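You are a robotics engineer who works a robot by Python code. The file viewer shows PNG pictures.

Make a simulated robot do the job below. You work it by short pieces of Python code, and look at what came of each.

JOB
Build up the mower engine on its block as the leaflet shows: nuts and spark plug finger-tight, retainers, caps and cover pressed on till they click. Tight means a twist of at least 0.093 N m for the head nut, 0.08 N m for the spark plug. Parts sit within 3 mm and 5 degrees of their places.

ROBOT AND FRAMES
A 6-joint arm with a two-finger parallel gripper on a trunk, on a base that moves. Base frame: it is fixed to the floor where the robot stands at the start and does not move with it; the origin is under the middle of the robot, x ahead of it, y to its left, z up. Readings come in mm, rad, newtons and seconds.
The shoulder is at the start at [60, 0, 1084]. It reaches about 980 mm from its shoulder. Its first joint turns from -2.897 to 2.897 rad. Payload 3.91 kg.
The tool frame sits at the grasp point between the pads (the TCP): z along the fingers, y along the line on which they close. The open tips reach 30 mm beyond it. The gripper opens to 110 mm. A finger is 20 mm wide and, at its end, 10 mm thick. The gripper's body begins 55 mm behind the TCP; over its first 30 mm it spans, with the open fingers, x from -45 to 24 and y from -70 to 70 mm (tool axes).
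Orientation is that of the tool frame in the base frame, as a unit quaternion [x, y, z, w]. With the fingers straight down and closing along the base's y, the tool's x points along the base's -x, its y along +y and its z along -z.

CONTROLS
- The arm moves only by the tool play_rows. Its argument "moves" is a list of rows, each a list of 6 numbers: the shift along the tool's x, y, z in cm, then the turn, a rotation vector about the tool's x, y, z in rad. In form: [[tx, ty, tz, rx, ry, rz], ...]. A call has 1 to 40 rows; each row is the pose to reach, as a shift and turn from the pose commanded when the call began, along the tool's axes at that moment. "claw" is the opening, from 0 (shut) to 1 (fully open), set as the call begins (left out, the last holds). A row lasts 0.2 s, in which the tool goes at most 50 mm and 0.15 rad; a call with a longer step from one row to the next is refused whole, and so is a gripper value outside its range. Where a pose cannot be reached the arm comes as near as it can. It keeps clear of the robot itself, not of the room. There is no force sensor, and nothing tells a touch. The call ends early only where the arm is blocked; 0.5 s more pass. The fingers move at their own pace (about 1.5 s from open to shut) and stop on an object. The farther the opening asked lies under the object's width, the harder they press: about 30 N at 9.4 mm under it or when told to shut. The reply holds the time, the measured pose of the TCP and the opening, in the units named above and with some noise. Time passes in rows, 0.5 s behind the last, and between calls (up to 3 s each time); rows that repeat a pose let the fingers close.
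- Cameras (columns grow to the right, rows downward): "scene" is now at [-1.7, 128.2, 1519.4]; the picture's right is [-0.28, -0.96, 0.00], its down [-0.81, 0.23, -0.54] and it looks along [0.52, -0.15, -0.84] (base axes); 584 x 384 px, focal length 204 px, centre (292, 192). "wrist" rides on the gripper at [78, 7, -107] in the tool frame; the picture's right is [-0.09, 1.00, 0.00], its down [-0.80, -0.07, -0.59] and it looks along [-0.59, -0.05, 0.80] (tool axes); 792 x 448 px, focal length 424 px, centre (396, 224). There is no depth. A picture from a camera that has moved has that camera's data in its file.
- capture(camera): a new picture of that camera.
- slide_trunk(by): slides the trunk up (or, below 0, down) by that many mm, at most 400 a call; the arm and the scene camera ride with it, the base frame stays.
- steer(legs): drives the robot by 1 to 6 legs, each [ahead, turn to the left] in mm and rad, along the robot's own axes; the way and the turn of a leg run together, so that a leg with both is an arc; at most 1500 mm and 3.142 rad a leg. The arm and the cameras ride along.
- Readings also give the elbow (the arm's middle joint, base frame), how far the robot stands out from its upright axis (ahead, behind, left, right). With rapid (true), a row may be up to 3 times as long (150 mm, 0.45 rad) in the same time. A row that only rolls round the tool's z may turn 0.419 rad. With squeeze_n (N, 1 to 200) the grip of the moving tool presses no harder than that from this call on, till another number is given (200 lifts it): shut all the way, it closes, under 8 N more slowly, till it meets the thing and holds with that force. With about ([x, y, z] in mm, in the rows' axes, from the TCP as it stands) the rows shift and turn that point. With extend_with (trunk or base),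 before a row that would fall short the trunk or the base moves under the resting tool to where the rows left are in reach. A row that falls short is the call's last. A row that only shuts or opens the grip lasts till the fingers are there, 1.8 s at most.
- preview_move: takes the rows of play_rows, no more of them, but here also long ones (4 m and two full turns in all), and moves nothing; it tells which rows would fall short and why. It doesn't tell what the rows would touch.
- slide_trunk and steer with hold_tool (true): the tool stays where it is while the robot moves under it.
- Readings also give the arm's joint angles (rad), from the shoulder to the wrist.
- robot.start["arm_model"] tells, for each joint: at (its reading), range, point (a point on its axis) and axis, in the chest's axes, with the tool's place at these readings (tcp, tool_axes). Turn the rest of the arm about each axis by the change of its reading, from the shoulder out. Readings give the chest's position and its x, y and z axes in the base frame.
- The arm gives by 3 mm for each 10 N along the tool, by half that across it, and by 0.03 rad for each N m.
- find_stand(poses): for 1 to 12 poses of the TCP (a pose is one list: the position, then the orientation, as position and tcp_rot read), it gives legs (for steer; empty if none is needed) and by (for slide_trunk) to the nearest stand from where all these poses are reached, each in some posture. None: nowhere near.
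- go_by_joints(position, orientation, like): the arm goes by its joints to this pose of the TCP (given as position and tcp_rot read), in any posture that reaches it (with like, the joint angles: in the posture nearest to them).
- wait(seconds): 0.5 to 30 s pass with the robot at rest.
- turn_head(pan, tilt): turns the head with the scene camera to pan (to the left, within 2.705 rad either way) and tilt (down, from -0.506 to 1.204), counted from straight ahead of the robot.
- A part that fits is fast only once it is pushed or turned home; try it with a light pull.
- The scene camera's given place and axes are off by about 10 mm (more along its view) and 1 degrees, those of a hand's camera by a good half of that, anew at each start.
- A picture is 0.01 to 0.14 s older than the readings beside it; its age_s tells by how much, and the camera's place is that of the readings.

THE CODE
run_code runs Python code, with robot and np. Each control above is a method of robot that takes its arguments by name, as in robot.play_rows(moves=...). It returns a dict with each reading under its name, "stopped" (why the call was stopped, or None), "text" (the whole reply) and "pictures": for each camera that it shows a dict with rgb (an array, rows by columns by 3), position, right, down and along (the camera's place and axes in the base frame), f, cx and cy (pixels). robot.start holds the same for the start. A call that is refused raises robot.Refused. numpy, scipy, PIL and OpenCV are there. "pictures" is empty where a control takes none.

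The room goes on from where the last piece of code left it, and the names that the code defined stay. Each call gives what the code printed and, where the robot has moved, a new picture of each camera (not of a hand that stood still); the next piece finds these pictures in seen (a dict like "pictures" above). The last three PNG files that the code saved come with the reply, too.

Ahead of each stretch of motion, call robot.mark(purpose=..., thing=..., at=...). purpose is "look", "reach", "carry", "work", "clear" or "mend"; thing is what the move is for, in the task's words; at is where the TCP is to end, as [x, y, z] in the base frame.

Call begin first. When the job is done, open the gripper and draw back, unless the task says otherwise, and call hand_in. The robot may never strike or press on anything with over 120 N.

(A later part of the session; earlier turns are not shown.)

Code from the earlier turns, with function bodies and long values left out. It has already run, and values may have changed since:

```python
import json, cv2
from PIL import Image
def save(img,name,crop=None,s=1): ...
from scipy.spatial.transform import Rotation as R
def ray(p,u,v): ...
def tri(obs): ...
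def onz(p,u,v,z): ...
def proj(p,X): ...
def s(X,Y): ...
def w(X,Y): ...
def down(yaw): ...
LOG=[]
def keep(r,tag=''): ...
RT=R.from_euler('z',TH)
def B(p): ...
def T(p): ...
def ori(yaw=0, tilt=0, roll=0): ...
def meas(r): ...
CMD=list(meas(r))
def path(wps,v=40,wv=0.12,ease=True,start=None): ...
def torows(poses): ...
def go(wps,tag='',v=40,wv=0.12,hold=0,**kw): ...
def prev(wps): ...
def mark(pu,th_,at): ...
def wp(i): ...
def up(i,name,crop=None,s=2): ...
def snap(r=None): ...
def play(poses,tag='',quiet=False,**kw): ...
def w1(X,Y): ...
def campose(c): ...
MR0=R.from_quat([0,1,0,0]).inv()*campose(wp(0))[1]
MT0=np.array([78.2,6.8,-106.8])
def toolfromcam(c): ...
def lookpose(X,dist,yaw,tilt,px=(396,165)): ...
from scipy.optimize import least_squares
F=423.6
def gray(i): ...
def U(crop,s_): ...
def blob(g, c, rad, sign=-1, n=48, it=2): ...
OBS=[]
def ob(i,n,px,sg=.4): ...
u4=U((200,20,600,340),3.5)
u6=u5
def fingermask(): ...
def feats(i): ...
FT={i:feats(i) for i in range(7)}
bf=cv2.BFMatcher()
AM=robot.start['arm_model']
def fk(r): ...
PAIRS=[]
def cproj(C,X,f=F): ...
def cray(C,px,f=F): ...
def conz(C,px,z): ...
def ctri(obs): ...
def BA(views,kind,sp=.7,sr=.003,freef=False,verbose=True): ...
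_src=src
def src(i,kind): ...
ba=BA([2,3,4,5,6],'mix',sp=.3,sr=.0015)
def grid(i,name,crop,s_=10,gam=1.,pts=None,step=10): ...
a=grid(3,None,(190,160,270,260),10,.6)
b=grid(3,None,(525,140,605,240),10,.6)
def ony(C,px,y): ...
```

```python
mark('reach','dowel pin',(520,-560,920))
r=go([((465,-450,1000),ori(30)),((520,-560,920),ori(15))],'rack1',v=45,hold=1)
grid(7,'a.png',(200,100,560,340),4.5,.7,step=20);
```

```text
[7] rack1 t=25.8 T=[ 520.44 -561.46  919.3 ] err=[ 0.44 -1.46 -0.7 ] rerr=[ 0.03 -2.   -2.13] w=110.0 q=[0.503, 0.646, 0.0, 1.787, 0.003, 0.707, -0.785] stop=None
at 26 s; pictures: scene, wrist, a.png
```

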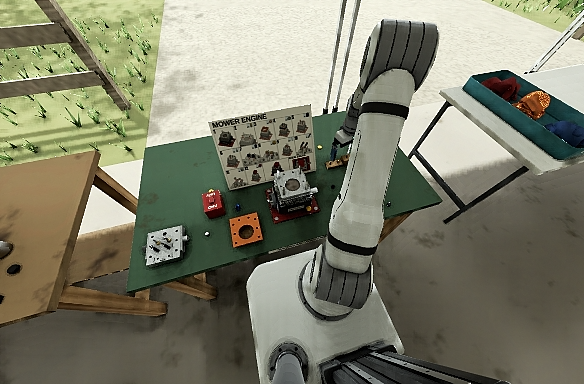

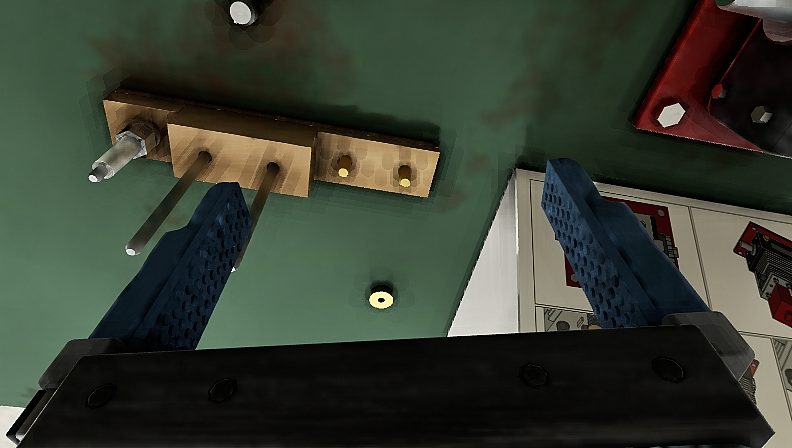

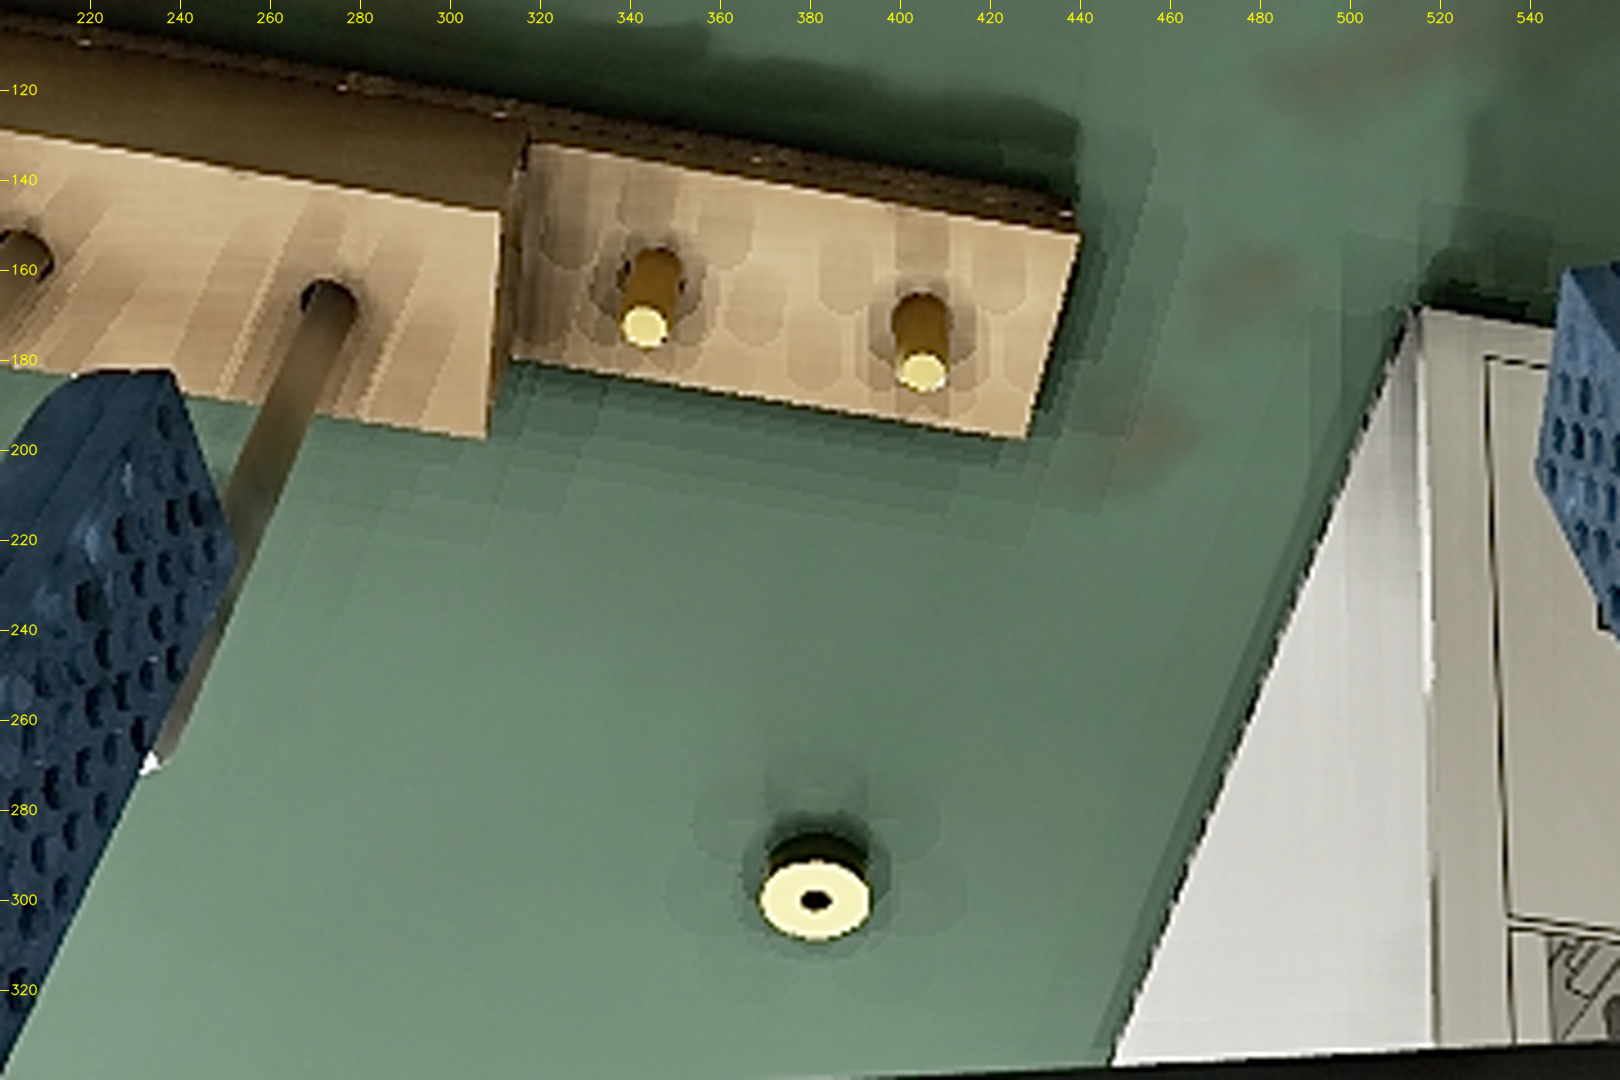

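```python
MT,MR=ba['mt']+np.array([-.4,-.4,.8]),ba['mr']
CAM={}
def tool(i): return src(i,'mix')
def cam(i):
    if i in CAM: return CAM[i]
    p,Q=tool(i);return p+Q.apply(MT),Q*MR
def multi(tiles,name,cols=None):
    h=max(t.shape[0] for t in tiles);w_=max(t.shape[1] for t in tiles);cols=cols or len(tiles)
    ts=[np.pad(t,((0,h-t.shape[0]+4),(0,w_-t.shape[1]+4),(0,0))) for t in tiles]
    while len(ts)%cols: ts.append(ts[0]*0)
    Image.fromarray(np.vstack([np.hstack(ts[k:k+cols]) for k in range(0,len(ts),cols)])).save(name)
multi([grid(4,None,(280,290,360,350),8,.7),grid(6,None,(0,0,80,60),8,.7),grid(7,None,(80,95,170,190),8,.7),grid(1,None,(400,250,545,340),5,.7)],'a.png',2)
multi([grid(7,None,(115,225,155,265),12,.7),grid(7,None,(220,0,270,40),12,.7),grid(6,None,(0,125,40,165),12,.7)],'b.png')
```

```text
at 26 s; pictures: a.png, b.png
```

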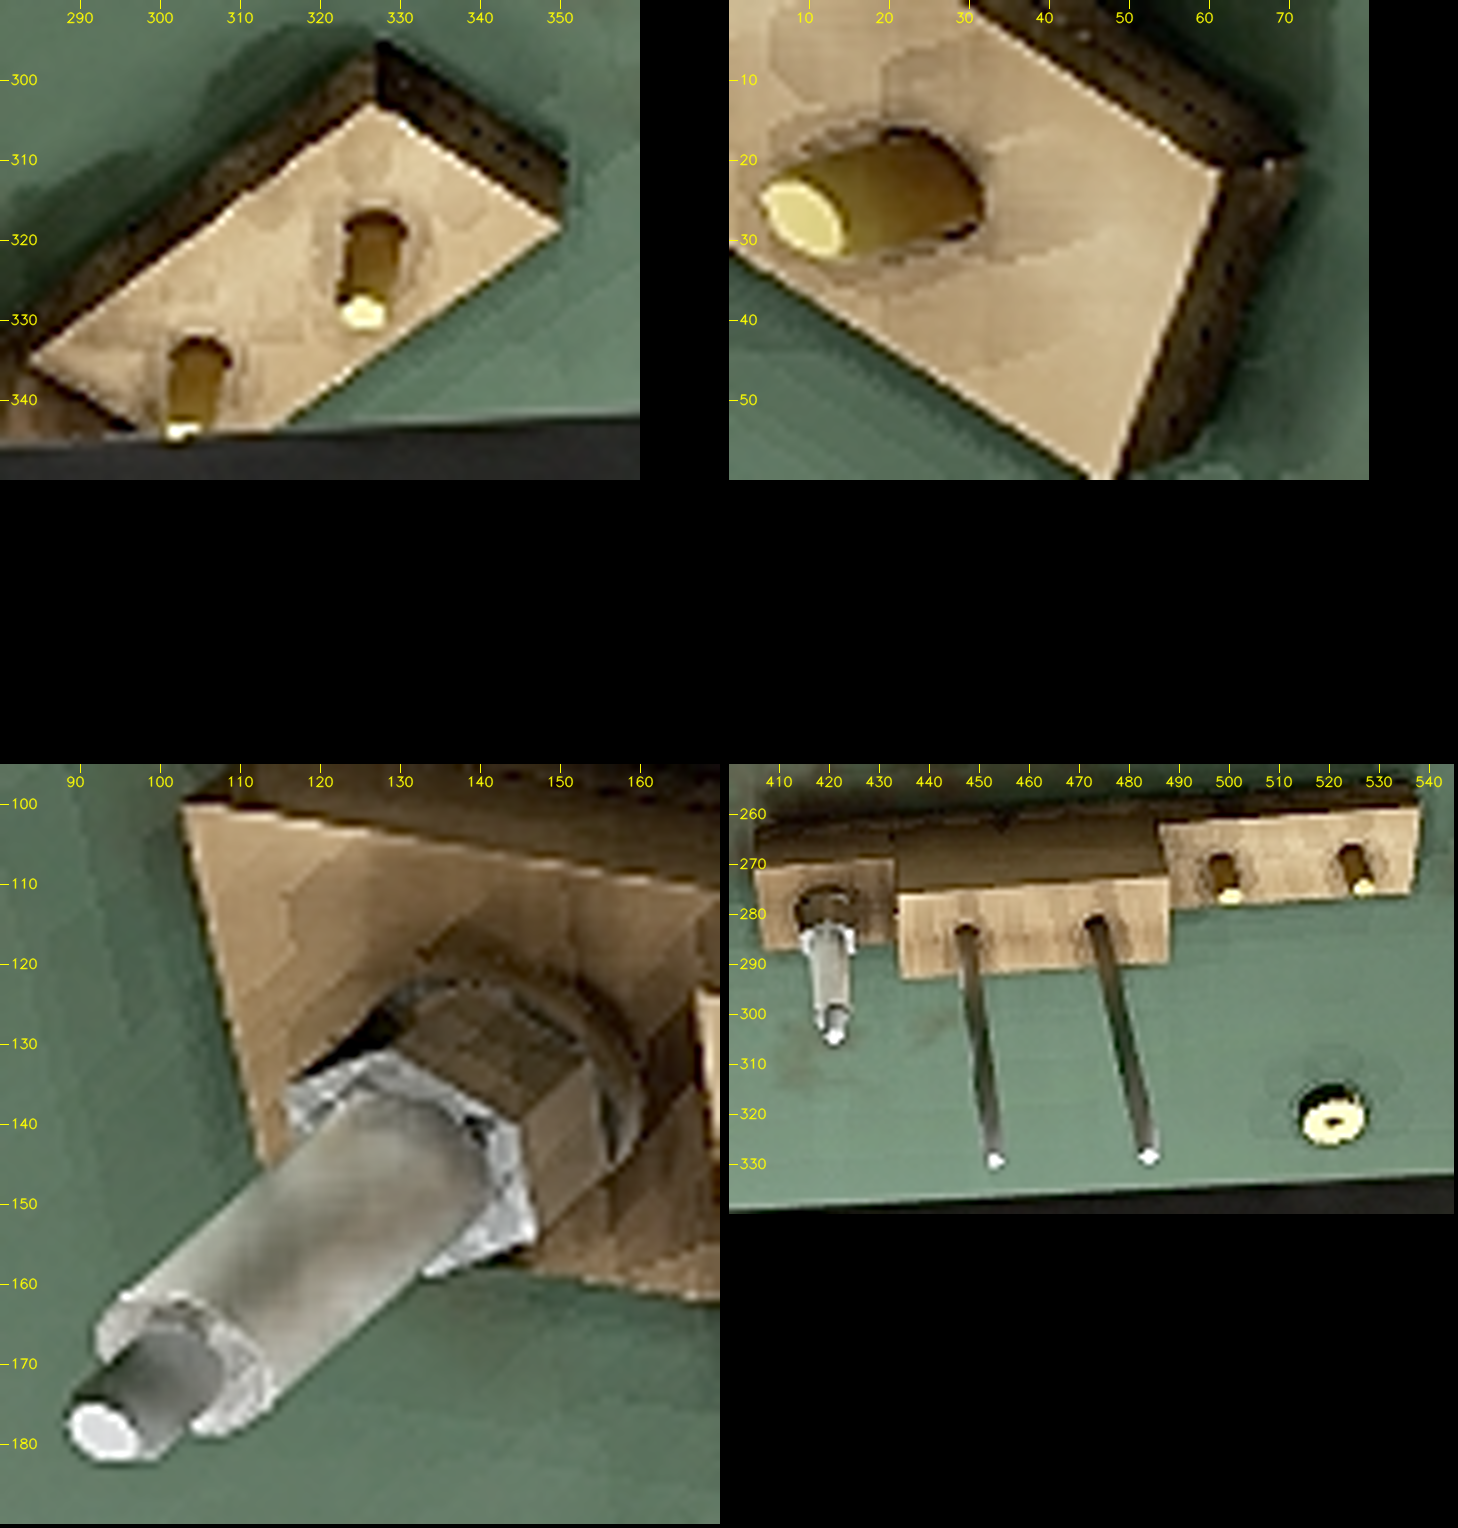

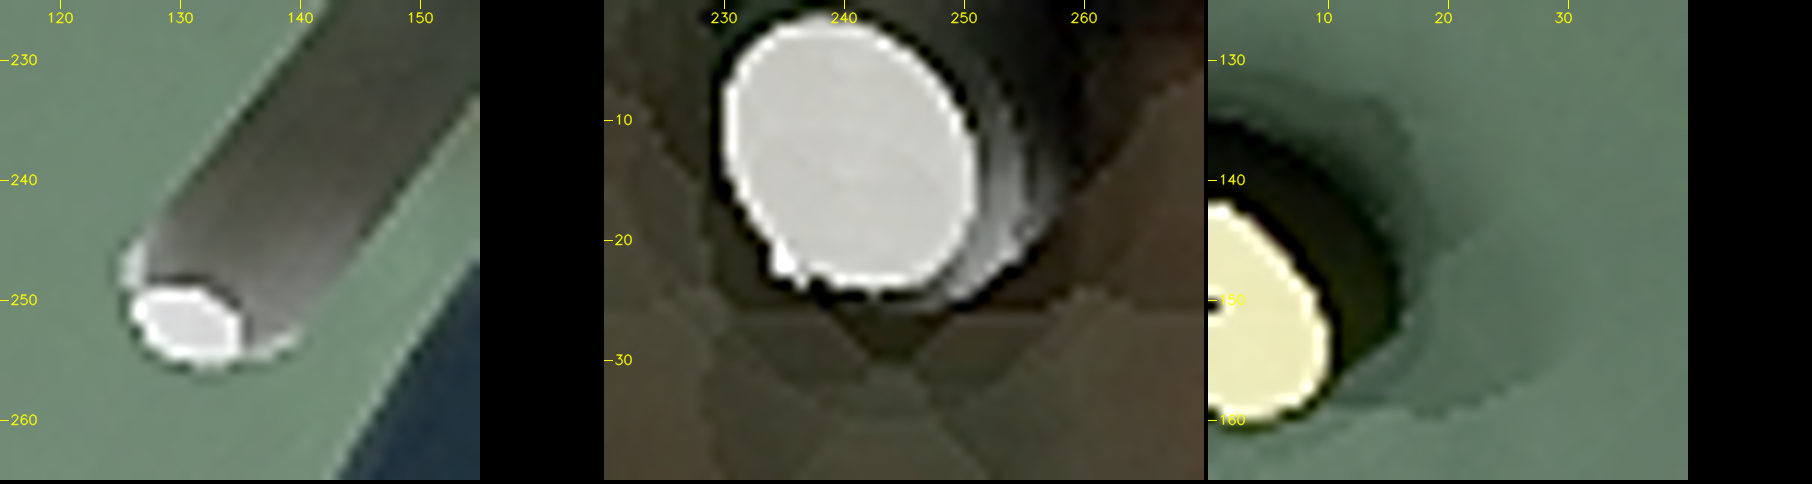

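```python
def BA2(views,sp=.3,sr=.0015,verbose=True,loose=(1,)):
    base={i:src(i,'mix') for i in views}
    obs=[o for o in OBS if o[0] in views]
    names=[n for n in dict.fromkeys(o[1] for o in obs) if sum(o[1]==n for o in obs)>1];obs=[o for o in obs if o[1] in names]
    C0={i:(base[i][0]+base[i][1].apply(MT),base[i][1]*MR) for i in views}
    X0=[ctri([(C0[o[0]],o[2]) for o in obs if o[1]==n])[0] for n in names]
    nv=len(views);K=16
    x0=np.r_[MT-MT0,(MR0.inv()*MR).as_rotvec()*1000,0,[560,.58,0],[30,55,9.5],0,0,0,np.zeros(6*nv),np.ravel(X0)]
    byv={i:([names.index(o[1]) for o in obs if o[0]==i],np.array([o[2] for o in obs if o[0]==i]),np.array([o[3] for o in obs if o[0]==i])) for i in views}
    sig=np.array([np.r_[[sp]*3,[sr*1000]*3]*(4 if i in loose else 1) for i in views])
    fpx=np.array([(238.3,181.6),(547.0,159.8),(253.2,224.3),(541.0,204.2)])
    def unpack(x):
        mt=MT0+x[:3];mr=MR0*R.from_rotvec(x[3:6]/1000);f=F+x[6];C={};TL={}
        for k,i in enumerate(views):
            d=x[K+6*k:K+6+6*k];p=base[i][0]+d[:3]+np.cross(x[13:16]/1000,base[i][0]-[430,-300,950]);Q=R.from_rotvec(d[3:]/1000)*base[i][1];TL[i]=(p,Q);C[i]=(p+Q.apply(mt),Q*mr)
        return mt,mr,f,C,TL,x[K+6*nv:].reshape(-1,3)
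    def res(x,parts=False):
        mt,mr,f,C,TL,X=unpack(x);r1=[];r2=[]
        for i in views:
            if len(byv[i][0]): r1.append(((cproj(C[i],X[byv[i][0]],f)-byv[i][1])/byv[i][2][:,None]).ravel())
        n=np.array([1,-x[9],-x[8]]);d0=n@[x[7],-260,760]
        for a,b,pa,pb in PAIRS:
            if a in C and b in C:
                d=cray(C[a],pa,f);Y=C[a][0]+d*((d0-n@C[a][0])/(d@n))[:,None];r2.append(((cproj(C[b],Y,f)-pb)/.4).ravel())
        zt,ho,hw=x[10:13]
        r3=(cproj((mt,mr),[(hw,-ho,zt),(hw,ho,zt),(-hw,-ho,zt),(-hw,ho,zt)],f)-fpx).ravel()/.5
        out=[np.concatenate(r1),np.concatenate(r2),(x[K:K+6*nv].reshape(-1,6)/sig).ravel(),np.r_[r3,(zt-30)/1,(ho-55)/.4],np.r_[x[:3]/4,x[3:6]/8,x[6]/.01,x[13:16]/2]]
        return out if parts else np.concatenate(out)
    o=least_squares(res,x0,x_scale='jac');x=o.x;mt,mr,f,C,TL,X=unpack(x)
    cov=np.linalg.inv(o.jac.T@o.jac)
    if verbose:
        print('chi2',[f"{(a**2).sum():.1f}/{len(a)}" for a in res(x,True)],'mount',x[:6],'+-',np.sqrt(np.diag(cov))[:6],'fing',x[10:13],'rot',x[13:16])
        for k,i in enumerate(views): print(i,x[K+6*k:K+6*k+6])
    return dict(mt=mt,mr=mr,f=f,C=C,TL=TL,X=dict(zip(names,X)),x=x)
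def g7(X,Y): return (200+X/4.5,100+Y/4.5)
ob(7,'dw1',blob(gray(7),g7(922,371),4.3,1)[0],.25);ob(7,'dw2',blob(gray(7),g7(645,326),4.3,1)[0],.25)
ob(4,'dw1',(325.4,329.2));ob(6,'dw1',(9.4,27.1));ob(1,'dw1',(527.1,274.5));ob(1,'dw2',(500.3,276.4))
ob(7,'rk1',g7(1080,236));ob(7,'rk2',g7(1027,439));ob(4,'rk1',(327,303.2));ob(4,'rk2',(350.2,318.3));ob(6,'rk1',(61.5,21.7));ob(6,'rk2',(47.5,60.6));ob(1,'rk1',(538.3,258.8));ob(1,'rk2',(536.8,276))
ob(7,'plugtop',(93,178.3));ob(1,'plugtop',(421,304.3));ob(7,'rod2',(130.6,252.1));ob(1,'rod2',(453.2,329.2));ob(7,'rod1',(231.8,269.3),1);ob(1,'rod1',(484,328.3))
ob(7,'ret1',g7(815,900));ob(1,'ret1',(521,321.6));ob(2,'ret1',blob(gray(2),(230,136),2.5)[0])
ob(7,'cap1',(240.5,12.8));ob(1,'cap1',(455.6,233.4));ob(4,'cap1',u4(1333,37))
ob(7,'bBR',(671.3,115),.7);ob(7,'rk3',g7(500,213));ob(1,'rk3',(488,273));ob(7,'rk4',(103,100));ob(1,'rk4',(405,271.3))
ba=BA2([1,2,3,4,5,6,7])
for n,x in ba['X'].items():print(n,x)
```

```text
chi2 ['37.7/128', '310.0/1178', '13.7/42', '3.4/10', '3.7/10'] mount [ 4.91  1.86  3.01  3.44  0.49 -6.11] +- [0.37 0.27 0.58 1.48 1.48 1.17] fing [29.29 55.29  9.49] rot [ 0.67  1.32 -0.55]
1 [ 0.44  0.58  0.3   2.47  2.57 -1.24]
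2 [-0.15  0.08  0.36  0.13  0.49  0.6 ]
3 [-0.05  0.13 -0.24 -0.68 -1.39 -0.04]
4 [ 0.32 -0.12  0.19  0.79 -0.67 -1.45]
5 [ 0.02 -0.1   0.24 -0.62 -0.25 -0.29]
6 [-0.07 -0.01 -0.26  0.18 -0.53 -0.37]
7 [-0.1  -0.01 -0.3  -0.33  1.46  1.93]
dL [ 432.21 -258.55  895.13]
dR [ 431.35 -346.23  895.28]
pL [ 485.74 -283.97  895.29]
pR [ 485.36 -321.82  895.36]
sFL [ 394.53 -258.23  940.93]
sFR [ 393.34 -345.9   940.41]
sBL [ 471.8  -258.95  941.07]
sBR [ 470.88 -346.56  941.49]
cBL [ 499.27 -247.52  895.89]
cBR [ 498.93 -358.76  895.67]
cFR [ 379.81 -357.39  894.27]
bBR [ 506.39 -388.99  772.77]
dw1 [ 573.3  -543.18  788.8 ]
dw2 [ 574.19 -583.17  786.69]
rk1 [ 555.9  -523.42  773.4 ]
rk2 [ 590.97 -523.34  773.96]
plugtop [ 572.03 -707.07  834.61]
rod2 [ 573.09 -665.38  883.28]
rod1 [ 577.17 -623.45  881.75]
ret1 [ 706.03 -538.75  765.39]
cap1 [ 494.26 -647.88  773.6 ]
rk3 [ 555.11 -603.21  796.26]
rk4 [ 554.64 -727.82  779.24]
at 26 s; pictures: none, as the robot has not moved
```

```python
MT,MR=ba['mt'],ba['mr'];CAM.update(ba['C']);X=dict(ba['X'])
mark('reach','dowel pin',(573.3,-543.2,808))
r=go([((560,-545,870),ori(27)),((573.3,-543.2,832),ori(30))],'dw1 pre',v=35,claw=.22,hold=2,squeeze_n=25)
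i=len(LOG)-1
def circ(c,rad,n=36): 
    a=np.linspace(0,2*np.pi,n,endpoint=False);return np.asarray(c,float)+np.stack([rad*np.cos(a),rad*np.sin(a),0*a],1)
grid(i,'a.png',(280,90,470,240),7,.7,pts=[cproj(cam(i),[X['dw1'],X['dw2'],X['rk1'],X['rk2'],X['rk3']])]);
```

```text
[8] dw1 pre t=27.8 T=[ 574.49 -543.36  833.2 ] err=[ 1.19 -0.16  1.2 ] rerr=[-1.39 -4.25  3.09] w=37.9 q=[0.429, 0.869, 0.0, 1.641, 0.002, 0.627, -0.981] stop=None
at 28 s; pictures: scene, wrist, a.png
```

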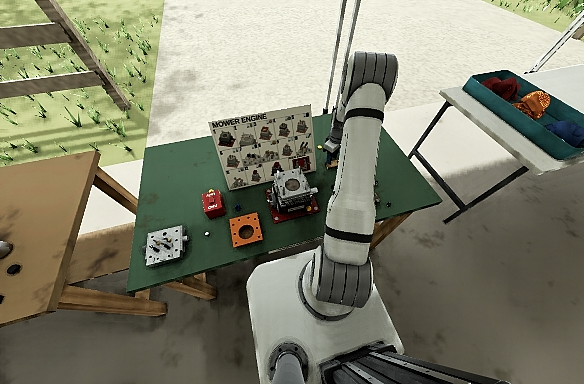

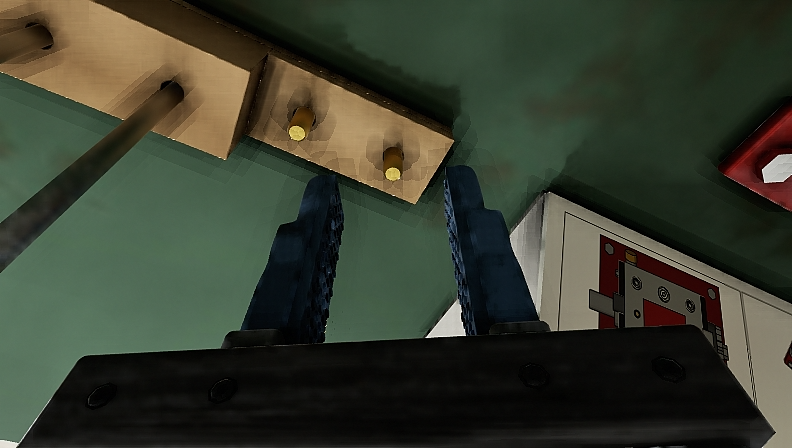

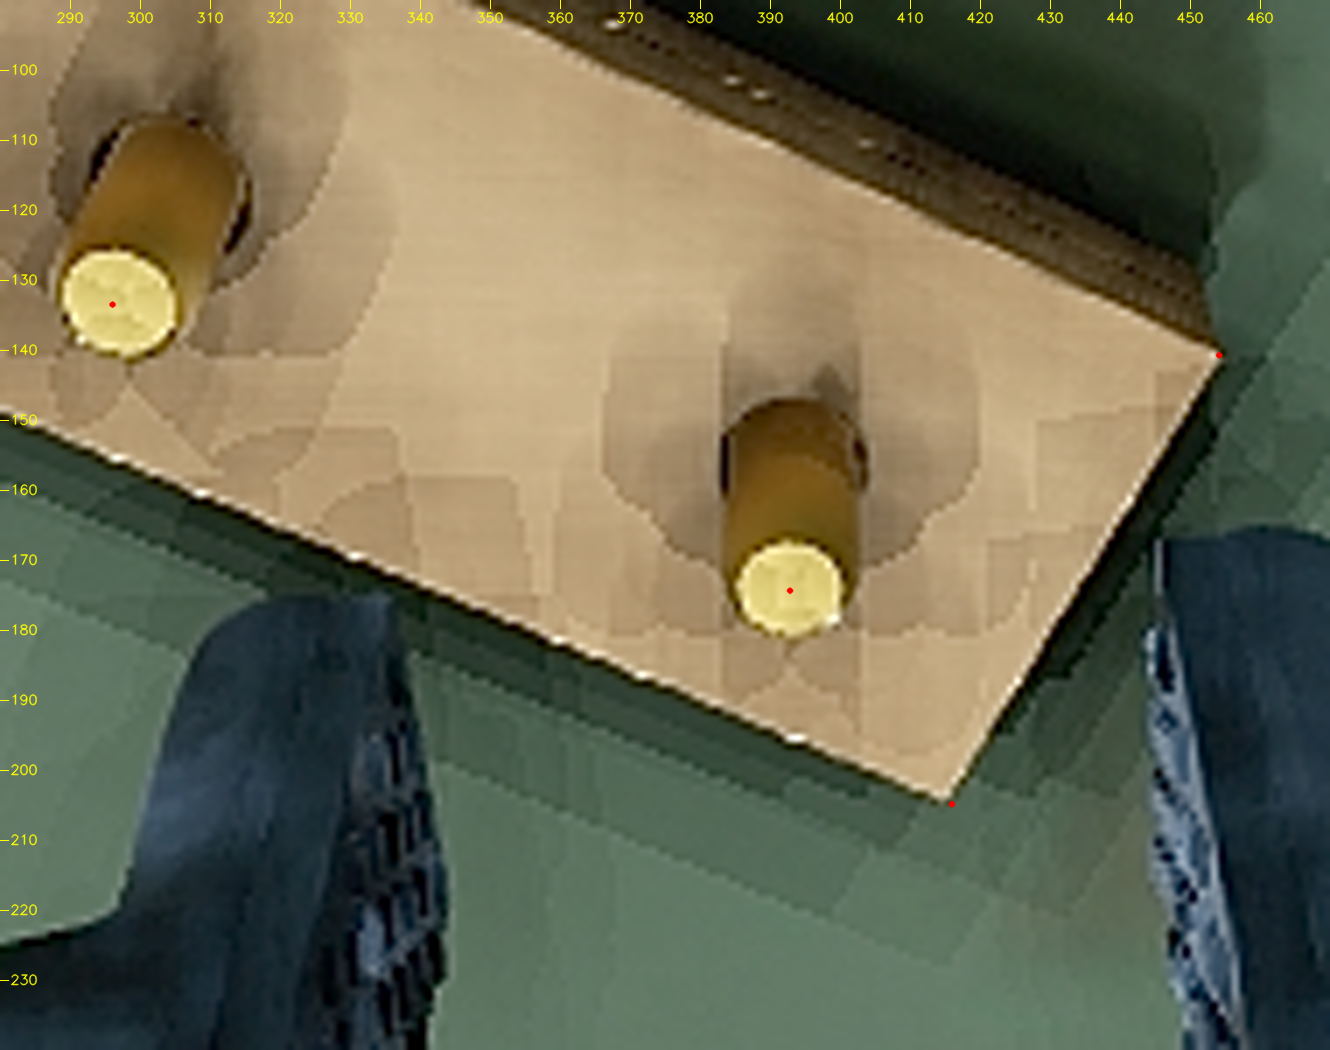

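```python
ob(8,'dw1',blob(gray(8),(392.8,174),7.3,1)[0],.2);ob(8,'dw2',blob(gray(8),(297,133.3),7.8,1)[0],.2);ob(8,'rk1',(454.3,140.6));ob(8,'rk2',(415.3,204.8))
def here(): return T(CMD[0]),CMD[1]
def grip(claw,n=1,tag='grip',**kw): return play([tuple(CMD)]*n,tag,claw=claw,**kw)
r=go([((573.3,-543.2,807.5),ori(30))],'dw1 down',v=14)
r=grip(0)
multi([grid(k,None,(340,140,450,260),7,.6,pts=[cproj(cam(k),circ(X['dw1'],3))]) for k in (9,10)],'a.png')
```

```text
[9] dw1 down t=28.7 T=[ 573.1  -544.06  807.2 ] err=[-0.2  -0.86 -0.3 ] rerr=[ 0.3  -1.98  3.09] w=24.8 q=[0.429, 0.918, 0.0, 1.628, 0.002, 0.592, -0.981] stop=None
[10] grip t=29.8 T=[ 574.41 -544.16  807.7 ] err=[ 1.11 -0.96  0.2 ] rerr=[ 0.3  -1.98  3.09] w=7.1 q=[0.429, 0.918, 0.0, 1.627, 0.0, 0.595, -0.981] stop=None
at 30 s; pictures: scene, wrist, a.png
```

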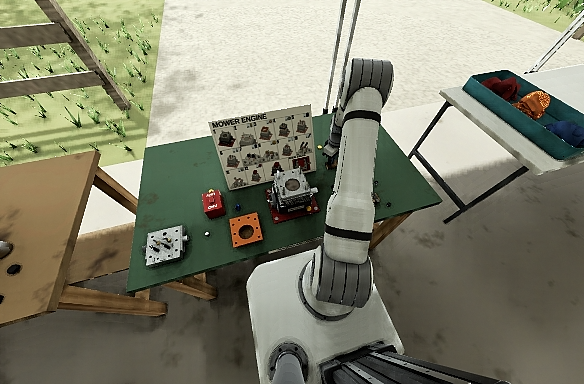

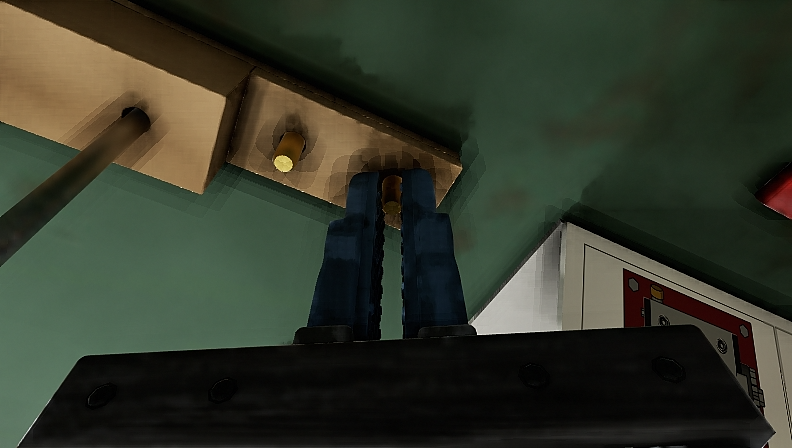

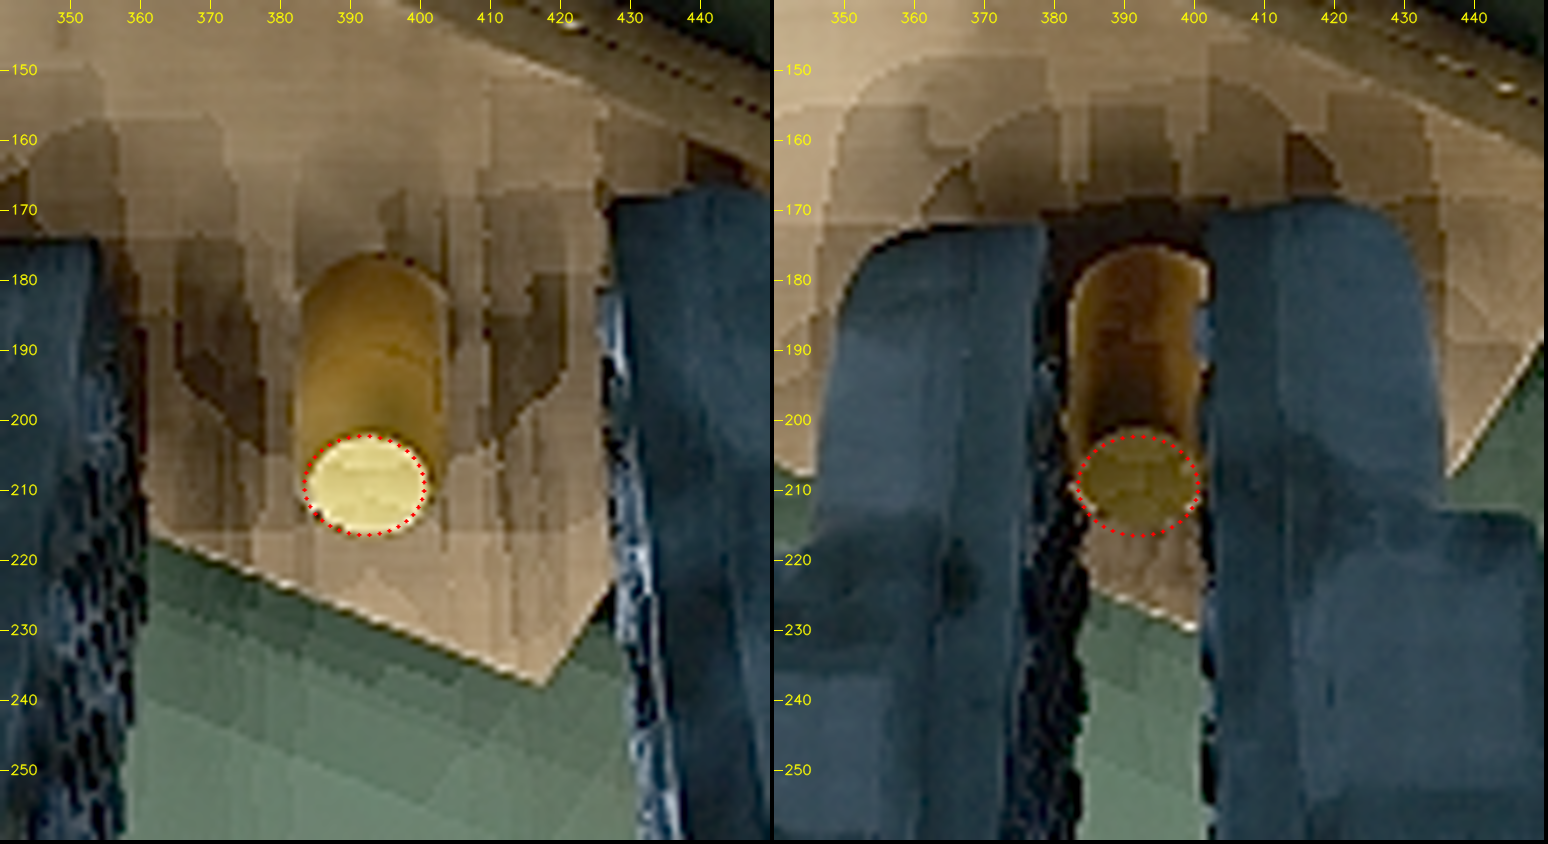

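```python
def intool(i,Xw): p,Q=tool(i);return Q.inv().apply(np.asarray(Xw)-p)
print(intool(10,X['dw1']))
mark('carry','dowel pin',(431.35,-346.2,930))
r=go([((573.3,-543.2,830),ori(30))],'lift',v=14,quiet=True)
r=go([((560,-530,890),ori(30)),((500,-450,970),ori(30)),((445,-370,995),ori(30)),((431.35,-346.2,975),ori(30)),((431.35,-346.2,952),ori(30))],'dR pre',v=40,hold=1)
i=len(LOG)-1
grid(i,'a.png',(340,110,450,240),8,.6,pts=[cproj(cam(i),circ(X['dR'],3.85))]);
```

```text
[ 0.    0.04 18.7 ]
[12] dR pre t=33.2 T=[ 431.12 -348.21  951.9 ] err=[-0.23 -2.01 -0.1 ] rerr=[-1.98 -0.3   3.09] w=7.1 q=[0.126, 0.312, 0.0, 2.285, -0.002, 0.543, -0.675] stop=None
at 33 s; pictures: scene, wrist, a.png
```

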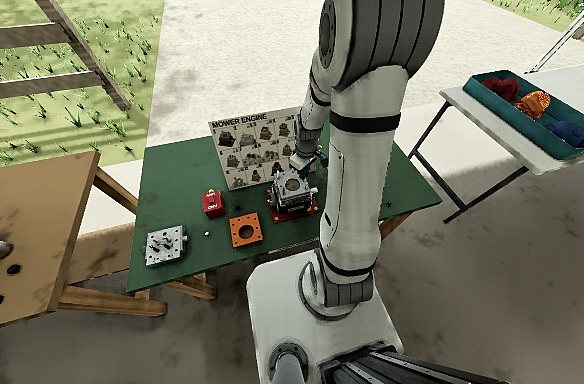

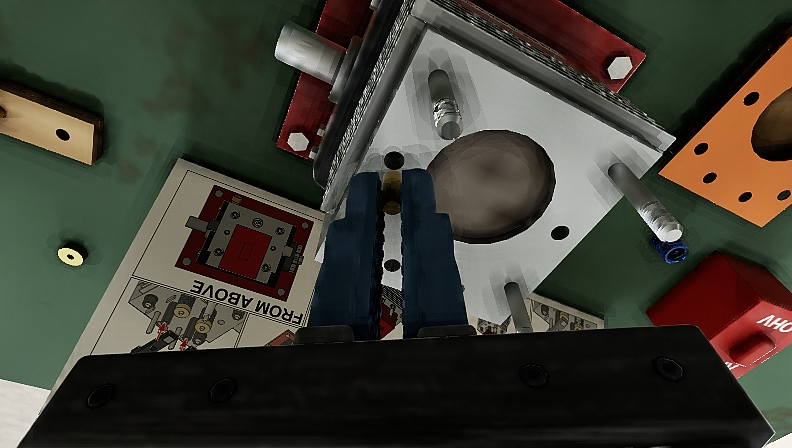

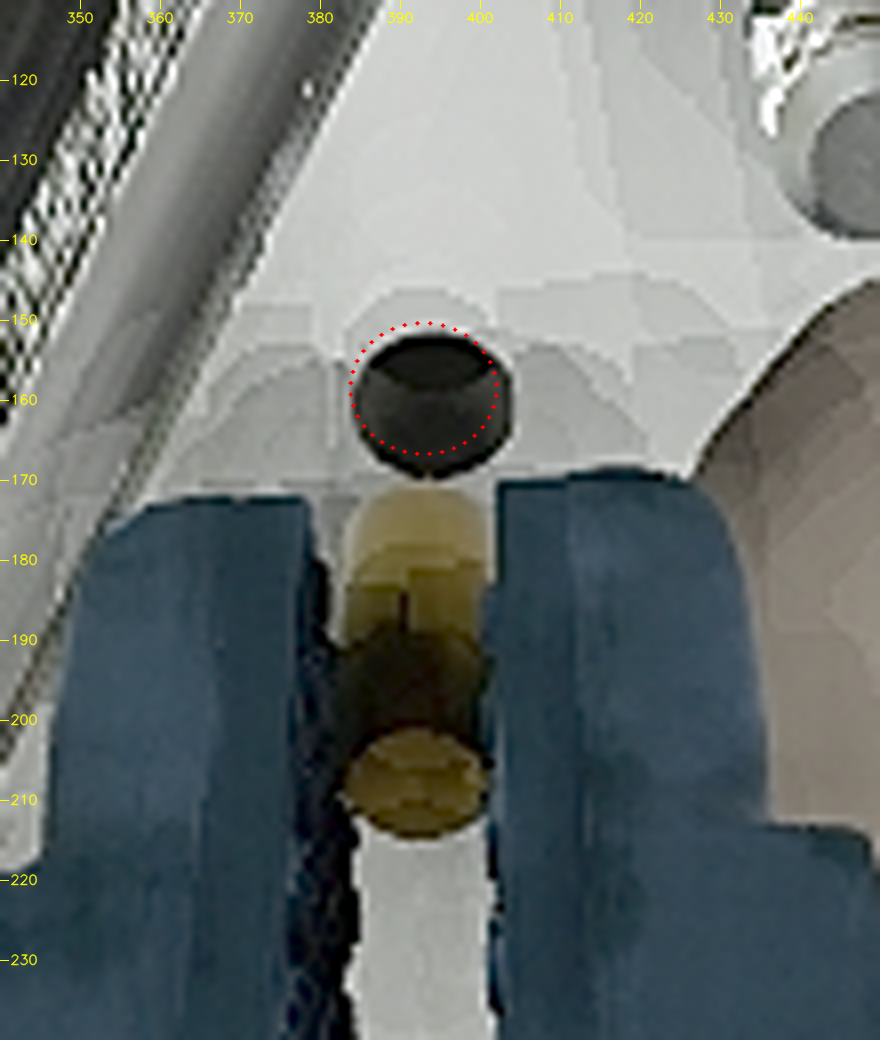

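```python
def tiles(i,names,half=18,s_=9,gam=.7,name='a.png',cols=5,XX=None):
    XX=XX or X;ts=[]
    for n in names:
        px=cproj(cam(i),XX[n])
        if not(5<px[0]<787 and 5<px[1]<443): continue
        t=grid(i,None,(px[0]-half,px[1]-half,px[0]+half,px[1]+half),s_,gam,pts=[px]);cv2.putText(t,n,(60,t.shape[0]-8),0,.6,(255,0,255),2);ts.append(t)
    multi(ts,name,min(cols,len(ts)))
X['bFL']=ctri([(cam(6),u6(201,780)),(cam(12),(620,68))])[0]
tiles(12,['dR','dL','pR','sFR','sFL','cFR','bBR','ret1','bFL','rk1'])
```

```text
at 33 s; pictures: a.png
```

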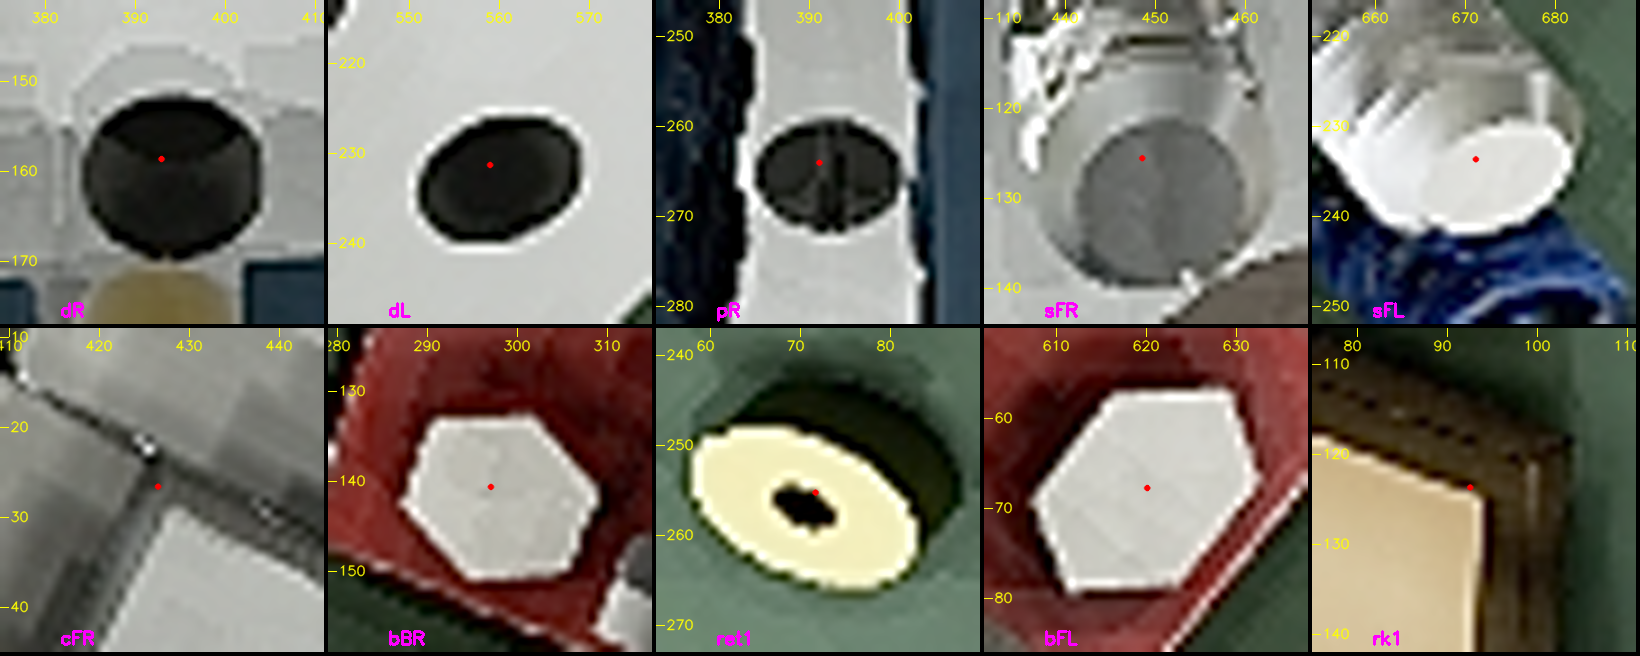

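```python
g=gray(12)
ob(12,'dR',blob(g,(394.1,160.7),9.3)[0],.15);ob(12,'dL',blob(g,(560,232.8),8)[0],.15);ob(12,'pR',blob(g,(392.2,265.4),7)[0],.2)
ob(12,'sFR',(450.6,130.5));ob(12,'sFL',(673.5,235.4));ob(12,'cFR',(428,28.7));ob(12,'bBR',(298,141.9));ob(12,'ret1',(70.5,256.8),.7);ob(12,'bFL',(620,68.2));ob(12,'rk1',(94,124.7))
ba=BA2([1,2,3,4,5,6,7,8,12],sp=.5)
for i in (2,3,4,5,6,7,8,12):
    t=ba['TL'][i];print(i,*[t[0]-src(i,k)[0] for k in ('cmd','fk','tcp','cam')])
for n,x in ba['X'].items():print(n,x)
p,Q=ba['TL'][12];print(p,(Q*ori(30).inv()*RT).as_rotvec()*1000)
```

```text
chi2 ['58.2/158', '309.2/1178', '14.0/54', '3.2/10', '3.2/10'] mount [ 4.96  1.84  3.12  3.64  0.52 -6.13] +- [0.42 0.28 0.75 1.43 1.48 1.2 ] fing [29.53 55.33  9.5 ] rot [ 0.34  0.47 -0.16]
1 [ 0.89  1.42  0.13  1.63  2.7  -2.1 ]
2 [-0.18  0.23  0.34 -0.13  0.52  0.48]
3 [-0.01  0.2  -0.24 -0.83 -1.43 -0.06]
4 [ 0.44 -0.15  0.37  0.79 -0.12 -1.17]
5 [ 0.1  -0.03  0.36 -0.42 -0.21 -0.08]
6 [ 0.03  0.23 -0.15  0.15 -0.15 -0.44]
7 [-0.16  0.06 -0.75 -0.22  0.91  1.56]
8 [ 0.09 -0.04  0.37 -0.07  0.05  0.37]
12 [-0.35 -0.58 -0.3   0.43 -0.   -0.43]
2 [-0.17  0.2   0.27] [-2.1   2.05  0.29] [-1.96  1.2   0.57] [-0.15  0.54 -0.32]
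3 [ 0.03  0.16 -0.24] [-1.14  0.61  0.54] [-0.61  0.15 -0.24] [-1.91 -0.64  0.75]
4 [ 0.47 -0.16  0.38] [-1.64  1.49  0.85] [-1.55  0.9   1.37] [-1.04  0.84 -0.05]
5 [ 0.12 -0.05  0.35] [-0.97  1.33  0.36] [0.04 0.77 0.53] [-0.7   1.19  0.84]
6 [ 0.05  0.21 -0.15] [-1.39  2.03  0.72] [-0.72  1.64 -0.06] [0.52 1.36 0.16]
7 [-0.22  0.05 -0.88] [-1.    2.48  0.16] [-0.65  1.52 -0.18] [-0.09  0.52  1.44]
8 [-0.   -0.03  0.21] [-1.36  1.1   0.57] [-1.2   0.13 -0.99] [-0.96 -0.27 -0.37]
12 [-0.36 -0.58 -0.32] [-0.92  1.68  0.93] [-0.13  1.43 -0.22] [-0.95 -0.43 -0.57]
dL [ 432.1  -258.48  895.28]
dR [ 431.24 -346.08  895.47]
pL [ 485.61 -283.87  895.39]
pR [ 485.25 -321.71  895.39]
sFL [ 394.32 -258.14  941.08]
sFR [ 393.41 -345.64  941.1 ]
sBL [ 471.68 -258.87  941.17]
sBR [ 470.77 -346.42  941.6 ]
cBL [ 499.14 -247.43  895.97]
cBR [ 498.8  -358.61  895.77]
cFR [ 379.71 -357.27  894.36]
bFL [ 365.9  -217.01  775.51]
bBR [ 506.58 -388.76  772.2 ]
dw1 [ 573.32 -543.16  788.47]
dw2 [ 573.81 -582.98  786.89]
rk1 [ 555.95 -523.31  772.93]
rk2 [ 591.26 -523.42  773.41]
plugtop [ 571.8 -706.8  834.5]
rod2 [ 572.77 -665.12  883.19]
rod1 [ 576.81 -623.27  881.73]
ret1 [ 705.6  -538.85  765.76]
cap1 [ 494.18 -647.67  773.6 ]
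rk3 [ 554.96 -603.1   796.21]
rk4 [ 554.49 -727.57  779.12]
[ 430.99 -346.78  951.68] [-0.78 -1.31  3.46]
at 33 s; pictures: none, as the robot has not moved
```

```python
MT,MR=ba['mt'],ba['mr'];CAM.update(ba['C']);X=dict(ba['X'])
TL=dict(ba['TL'])
def tool(i): return TL[i] if i in TL else src(i,'mix')
M=(MT,MR)
def tpt(px,x=None,z=None):
    d=cray(M,px)
    return MT+d*((x-MT[0])/d[0] if x is not None else (z-MT[2])/d[2])
print('top',tpt((392,208),z=18.7),'bottom',tpt((392.5,171),x=3.5),tpt((392.5,171),x=3.0))
def pnp(i,obs,sp=.8,sr=.0015,store=True,XX=None,sg=.3):
    XX=XX or X;p0,Q0=src(i,'mix')
    P3=np.array([XX[n] if isinstance(n,str) else n for n,_ in obs]);px=np.array([x for _,x in obs])
    def f(x):
        p=p0+x[:3];Q=R.from_rotvec(x[3:]/1000)*Q0
        return np.r_[((cproj((p+Q.apply(MT),Q*MR),P3)-px)/sg).ravel(),x[:3]/sp,x[3:]/1000/sr]
    o=least_squares(f,np.zeros(6),loss='soft_l1',f_scale=2);x=o.x;p=p0+x[:3];Q=R.from_rotvec(x[3:]/1000)*Q0
    if store: TL[i]=(p,Q);CAM[i]=(p+Q.apply(MT),Q*MR)
    print(f'pnp[{i}] p={p} d={x} res={np.round(f(x)[:-6]*sg,1)}')
    return p,Q
def shift(d,tag='',v=10,hold=0,Q=None,**kw):
    p,Q0=here();return go([(p+np.asarray(d,float),Q or Q0)],tag,v=v,hold=hold,**kw)
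tip=TL[12][0]+TL[12][1].apply([0.2,0,40]);d=X['dR']-tip;print(tip,d)
mark('carry','dowel pin',(431.35,-346.2,927))
p,Q=here()
r=go([(p+[d[0],d[1],-12],Q),(p+[d[0],d[1],-19.5],Q)],'dR in',v=6)
i=len(LOG)-1
grid(i,'a.png',(340,130,450,240),8,.6,pts=[cproj(cam(i),circ(X['dR'],4.1))]);
pnp(i,[(n,blob(gray(i),cproj(cam(i),X[n]),8)[0]) for n in ('dL','pR')]);
```

```text
top [ 0.81  0.1  18.7 ] bottom [ 3.5   0.32 40.17] [ 3.    0.27 41.07]
[ 430.87 -346.91  911.68] [  0.37   0.83 -16.21]
[13] dR in t=34.7 T=[ 432.36 -346.85  932.8 ] err=[ 0.64 -1.48  0.3 ] rerr=[ 0.3  -1.98  3.09] w=7.1 q=[0.124, 0.358, 0.0, 2.293, -0.002, 0.489, -0.674] stop=None
pnp[13] p=[ 431.87 -345.85  933.04] d=[ 0.15 -0.48  0.54  0.16  0.03 -0.24] res=[ 0.1  0.  -0.1 -0. ]
at 35 s; pictures: scene, wrist, a.png
```

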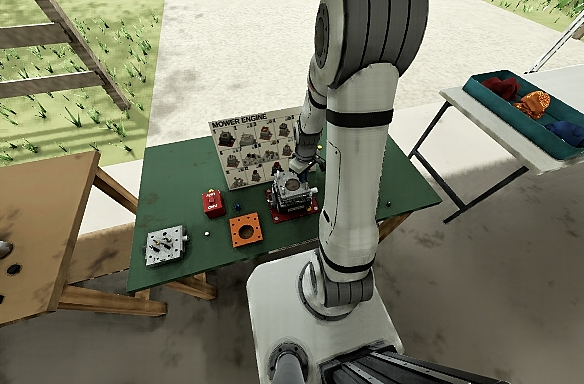

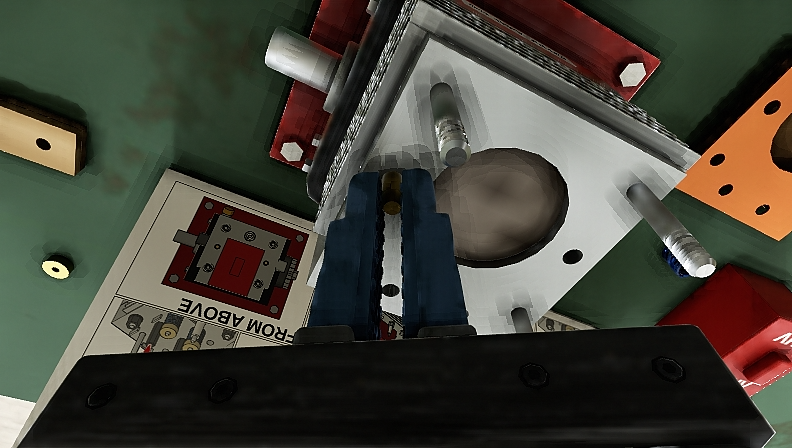

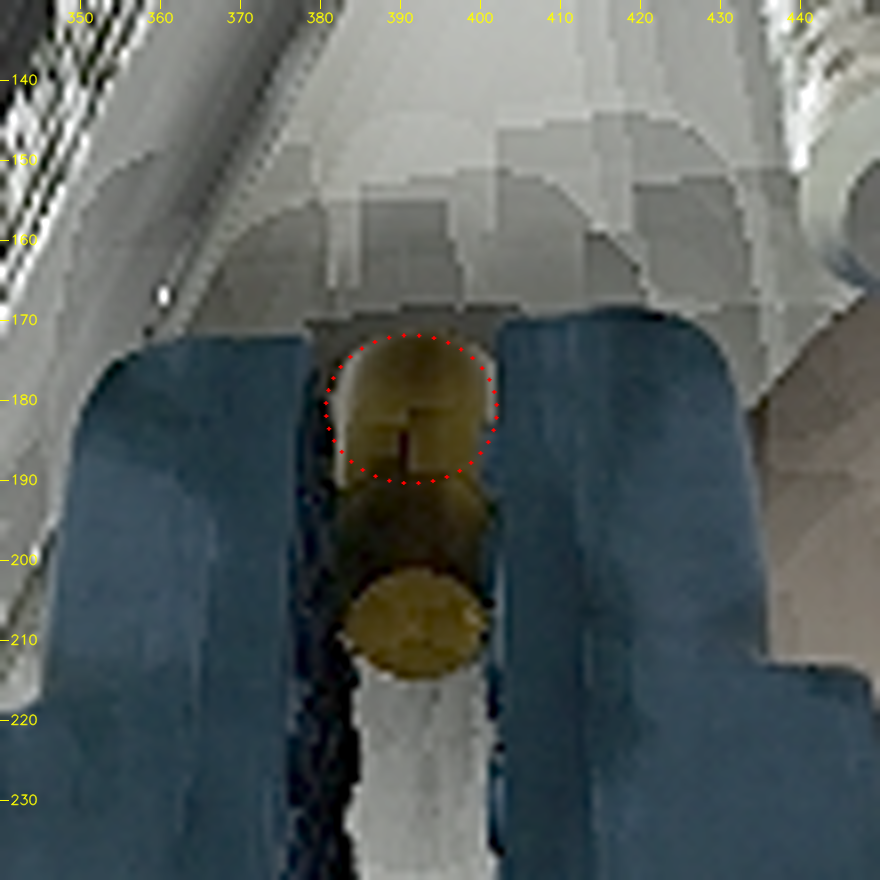

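```python
p,Q=here()
r=go([(p+[-.3,-.1,-6.8],Q)],'dR home',v=4,hold=1)
pnp(len(LOG)-1,[(n,blob(gray(len(LOG)-1),cproj(cam(len(LOG)-1),X[n]),8)[0]) for n in ('dL','pR')])
i0=len(LOG)-1
mark('clear','dowel pin',(431.35,-346.2,985))
r=grip(.18)
p,Q=here()
r=go([(p+[0,0,35],Q)],'up',v=25)
i=len(LOG)-1
multi([grid(k,None,(340,130,450,240),7,.6,pts=[cproj(cam(k),circ(X['dR'],4.1)),cproj(cam(k),circ(X['dR']+[0,0,12],3))]) for k in (i0,i0+1,i)],'a.png')
```

```text
[14] dR home t=35.3 T=[ 432.48 -346.77  925.6 ] err=[ 1.06 -1.3  -0.1 ] rerr=[ 0.3  -1.98  3.09] w=7.1 q=[0.124, 0.372, 0.0, 2.295, -0.002, 0.471, -0.674] stop=None
pnp[14] p=[ 431.74 -345.88  926.81] d=[ 0.32 -0.4   1.11  0.44  0.13 -0.51] res=[ 0.1  0.1 -0.1 -0.1]
[15] grip t=36.1 T=[ 432.04 -346.88  924.4 ] err=[ 0.62 -1.41 -1.3 ] rerr=[ 0.3  -1.98  3.09] w=19.8 q=[0.124, 0.375, 0.0, 2.295, -0.002, 0.469, -0.674] stop=None
[16] up t=36.9 T=[ 431.67 -347.61  961.3 ] err=[ 0.25 -2.14  0.6 ] rerr=[ 0.3  -1.98  3.09] w=19.8 q=[0.124, 0.29, 0.0, 2.279, 0.0, 0.571, -0.674] stop=None
at 37 s; pictures: scene, wrist
```

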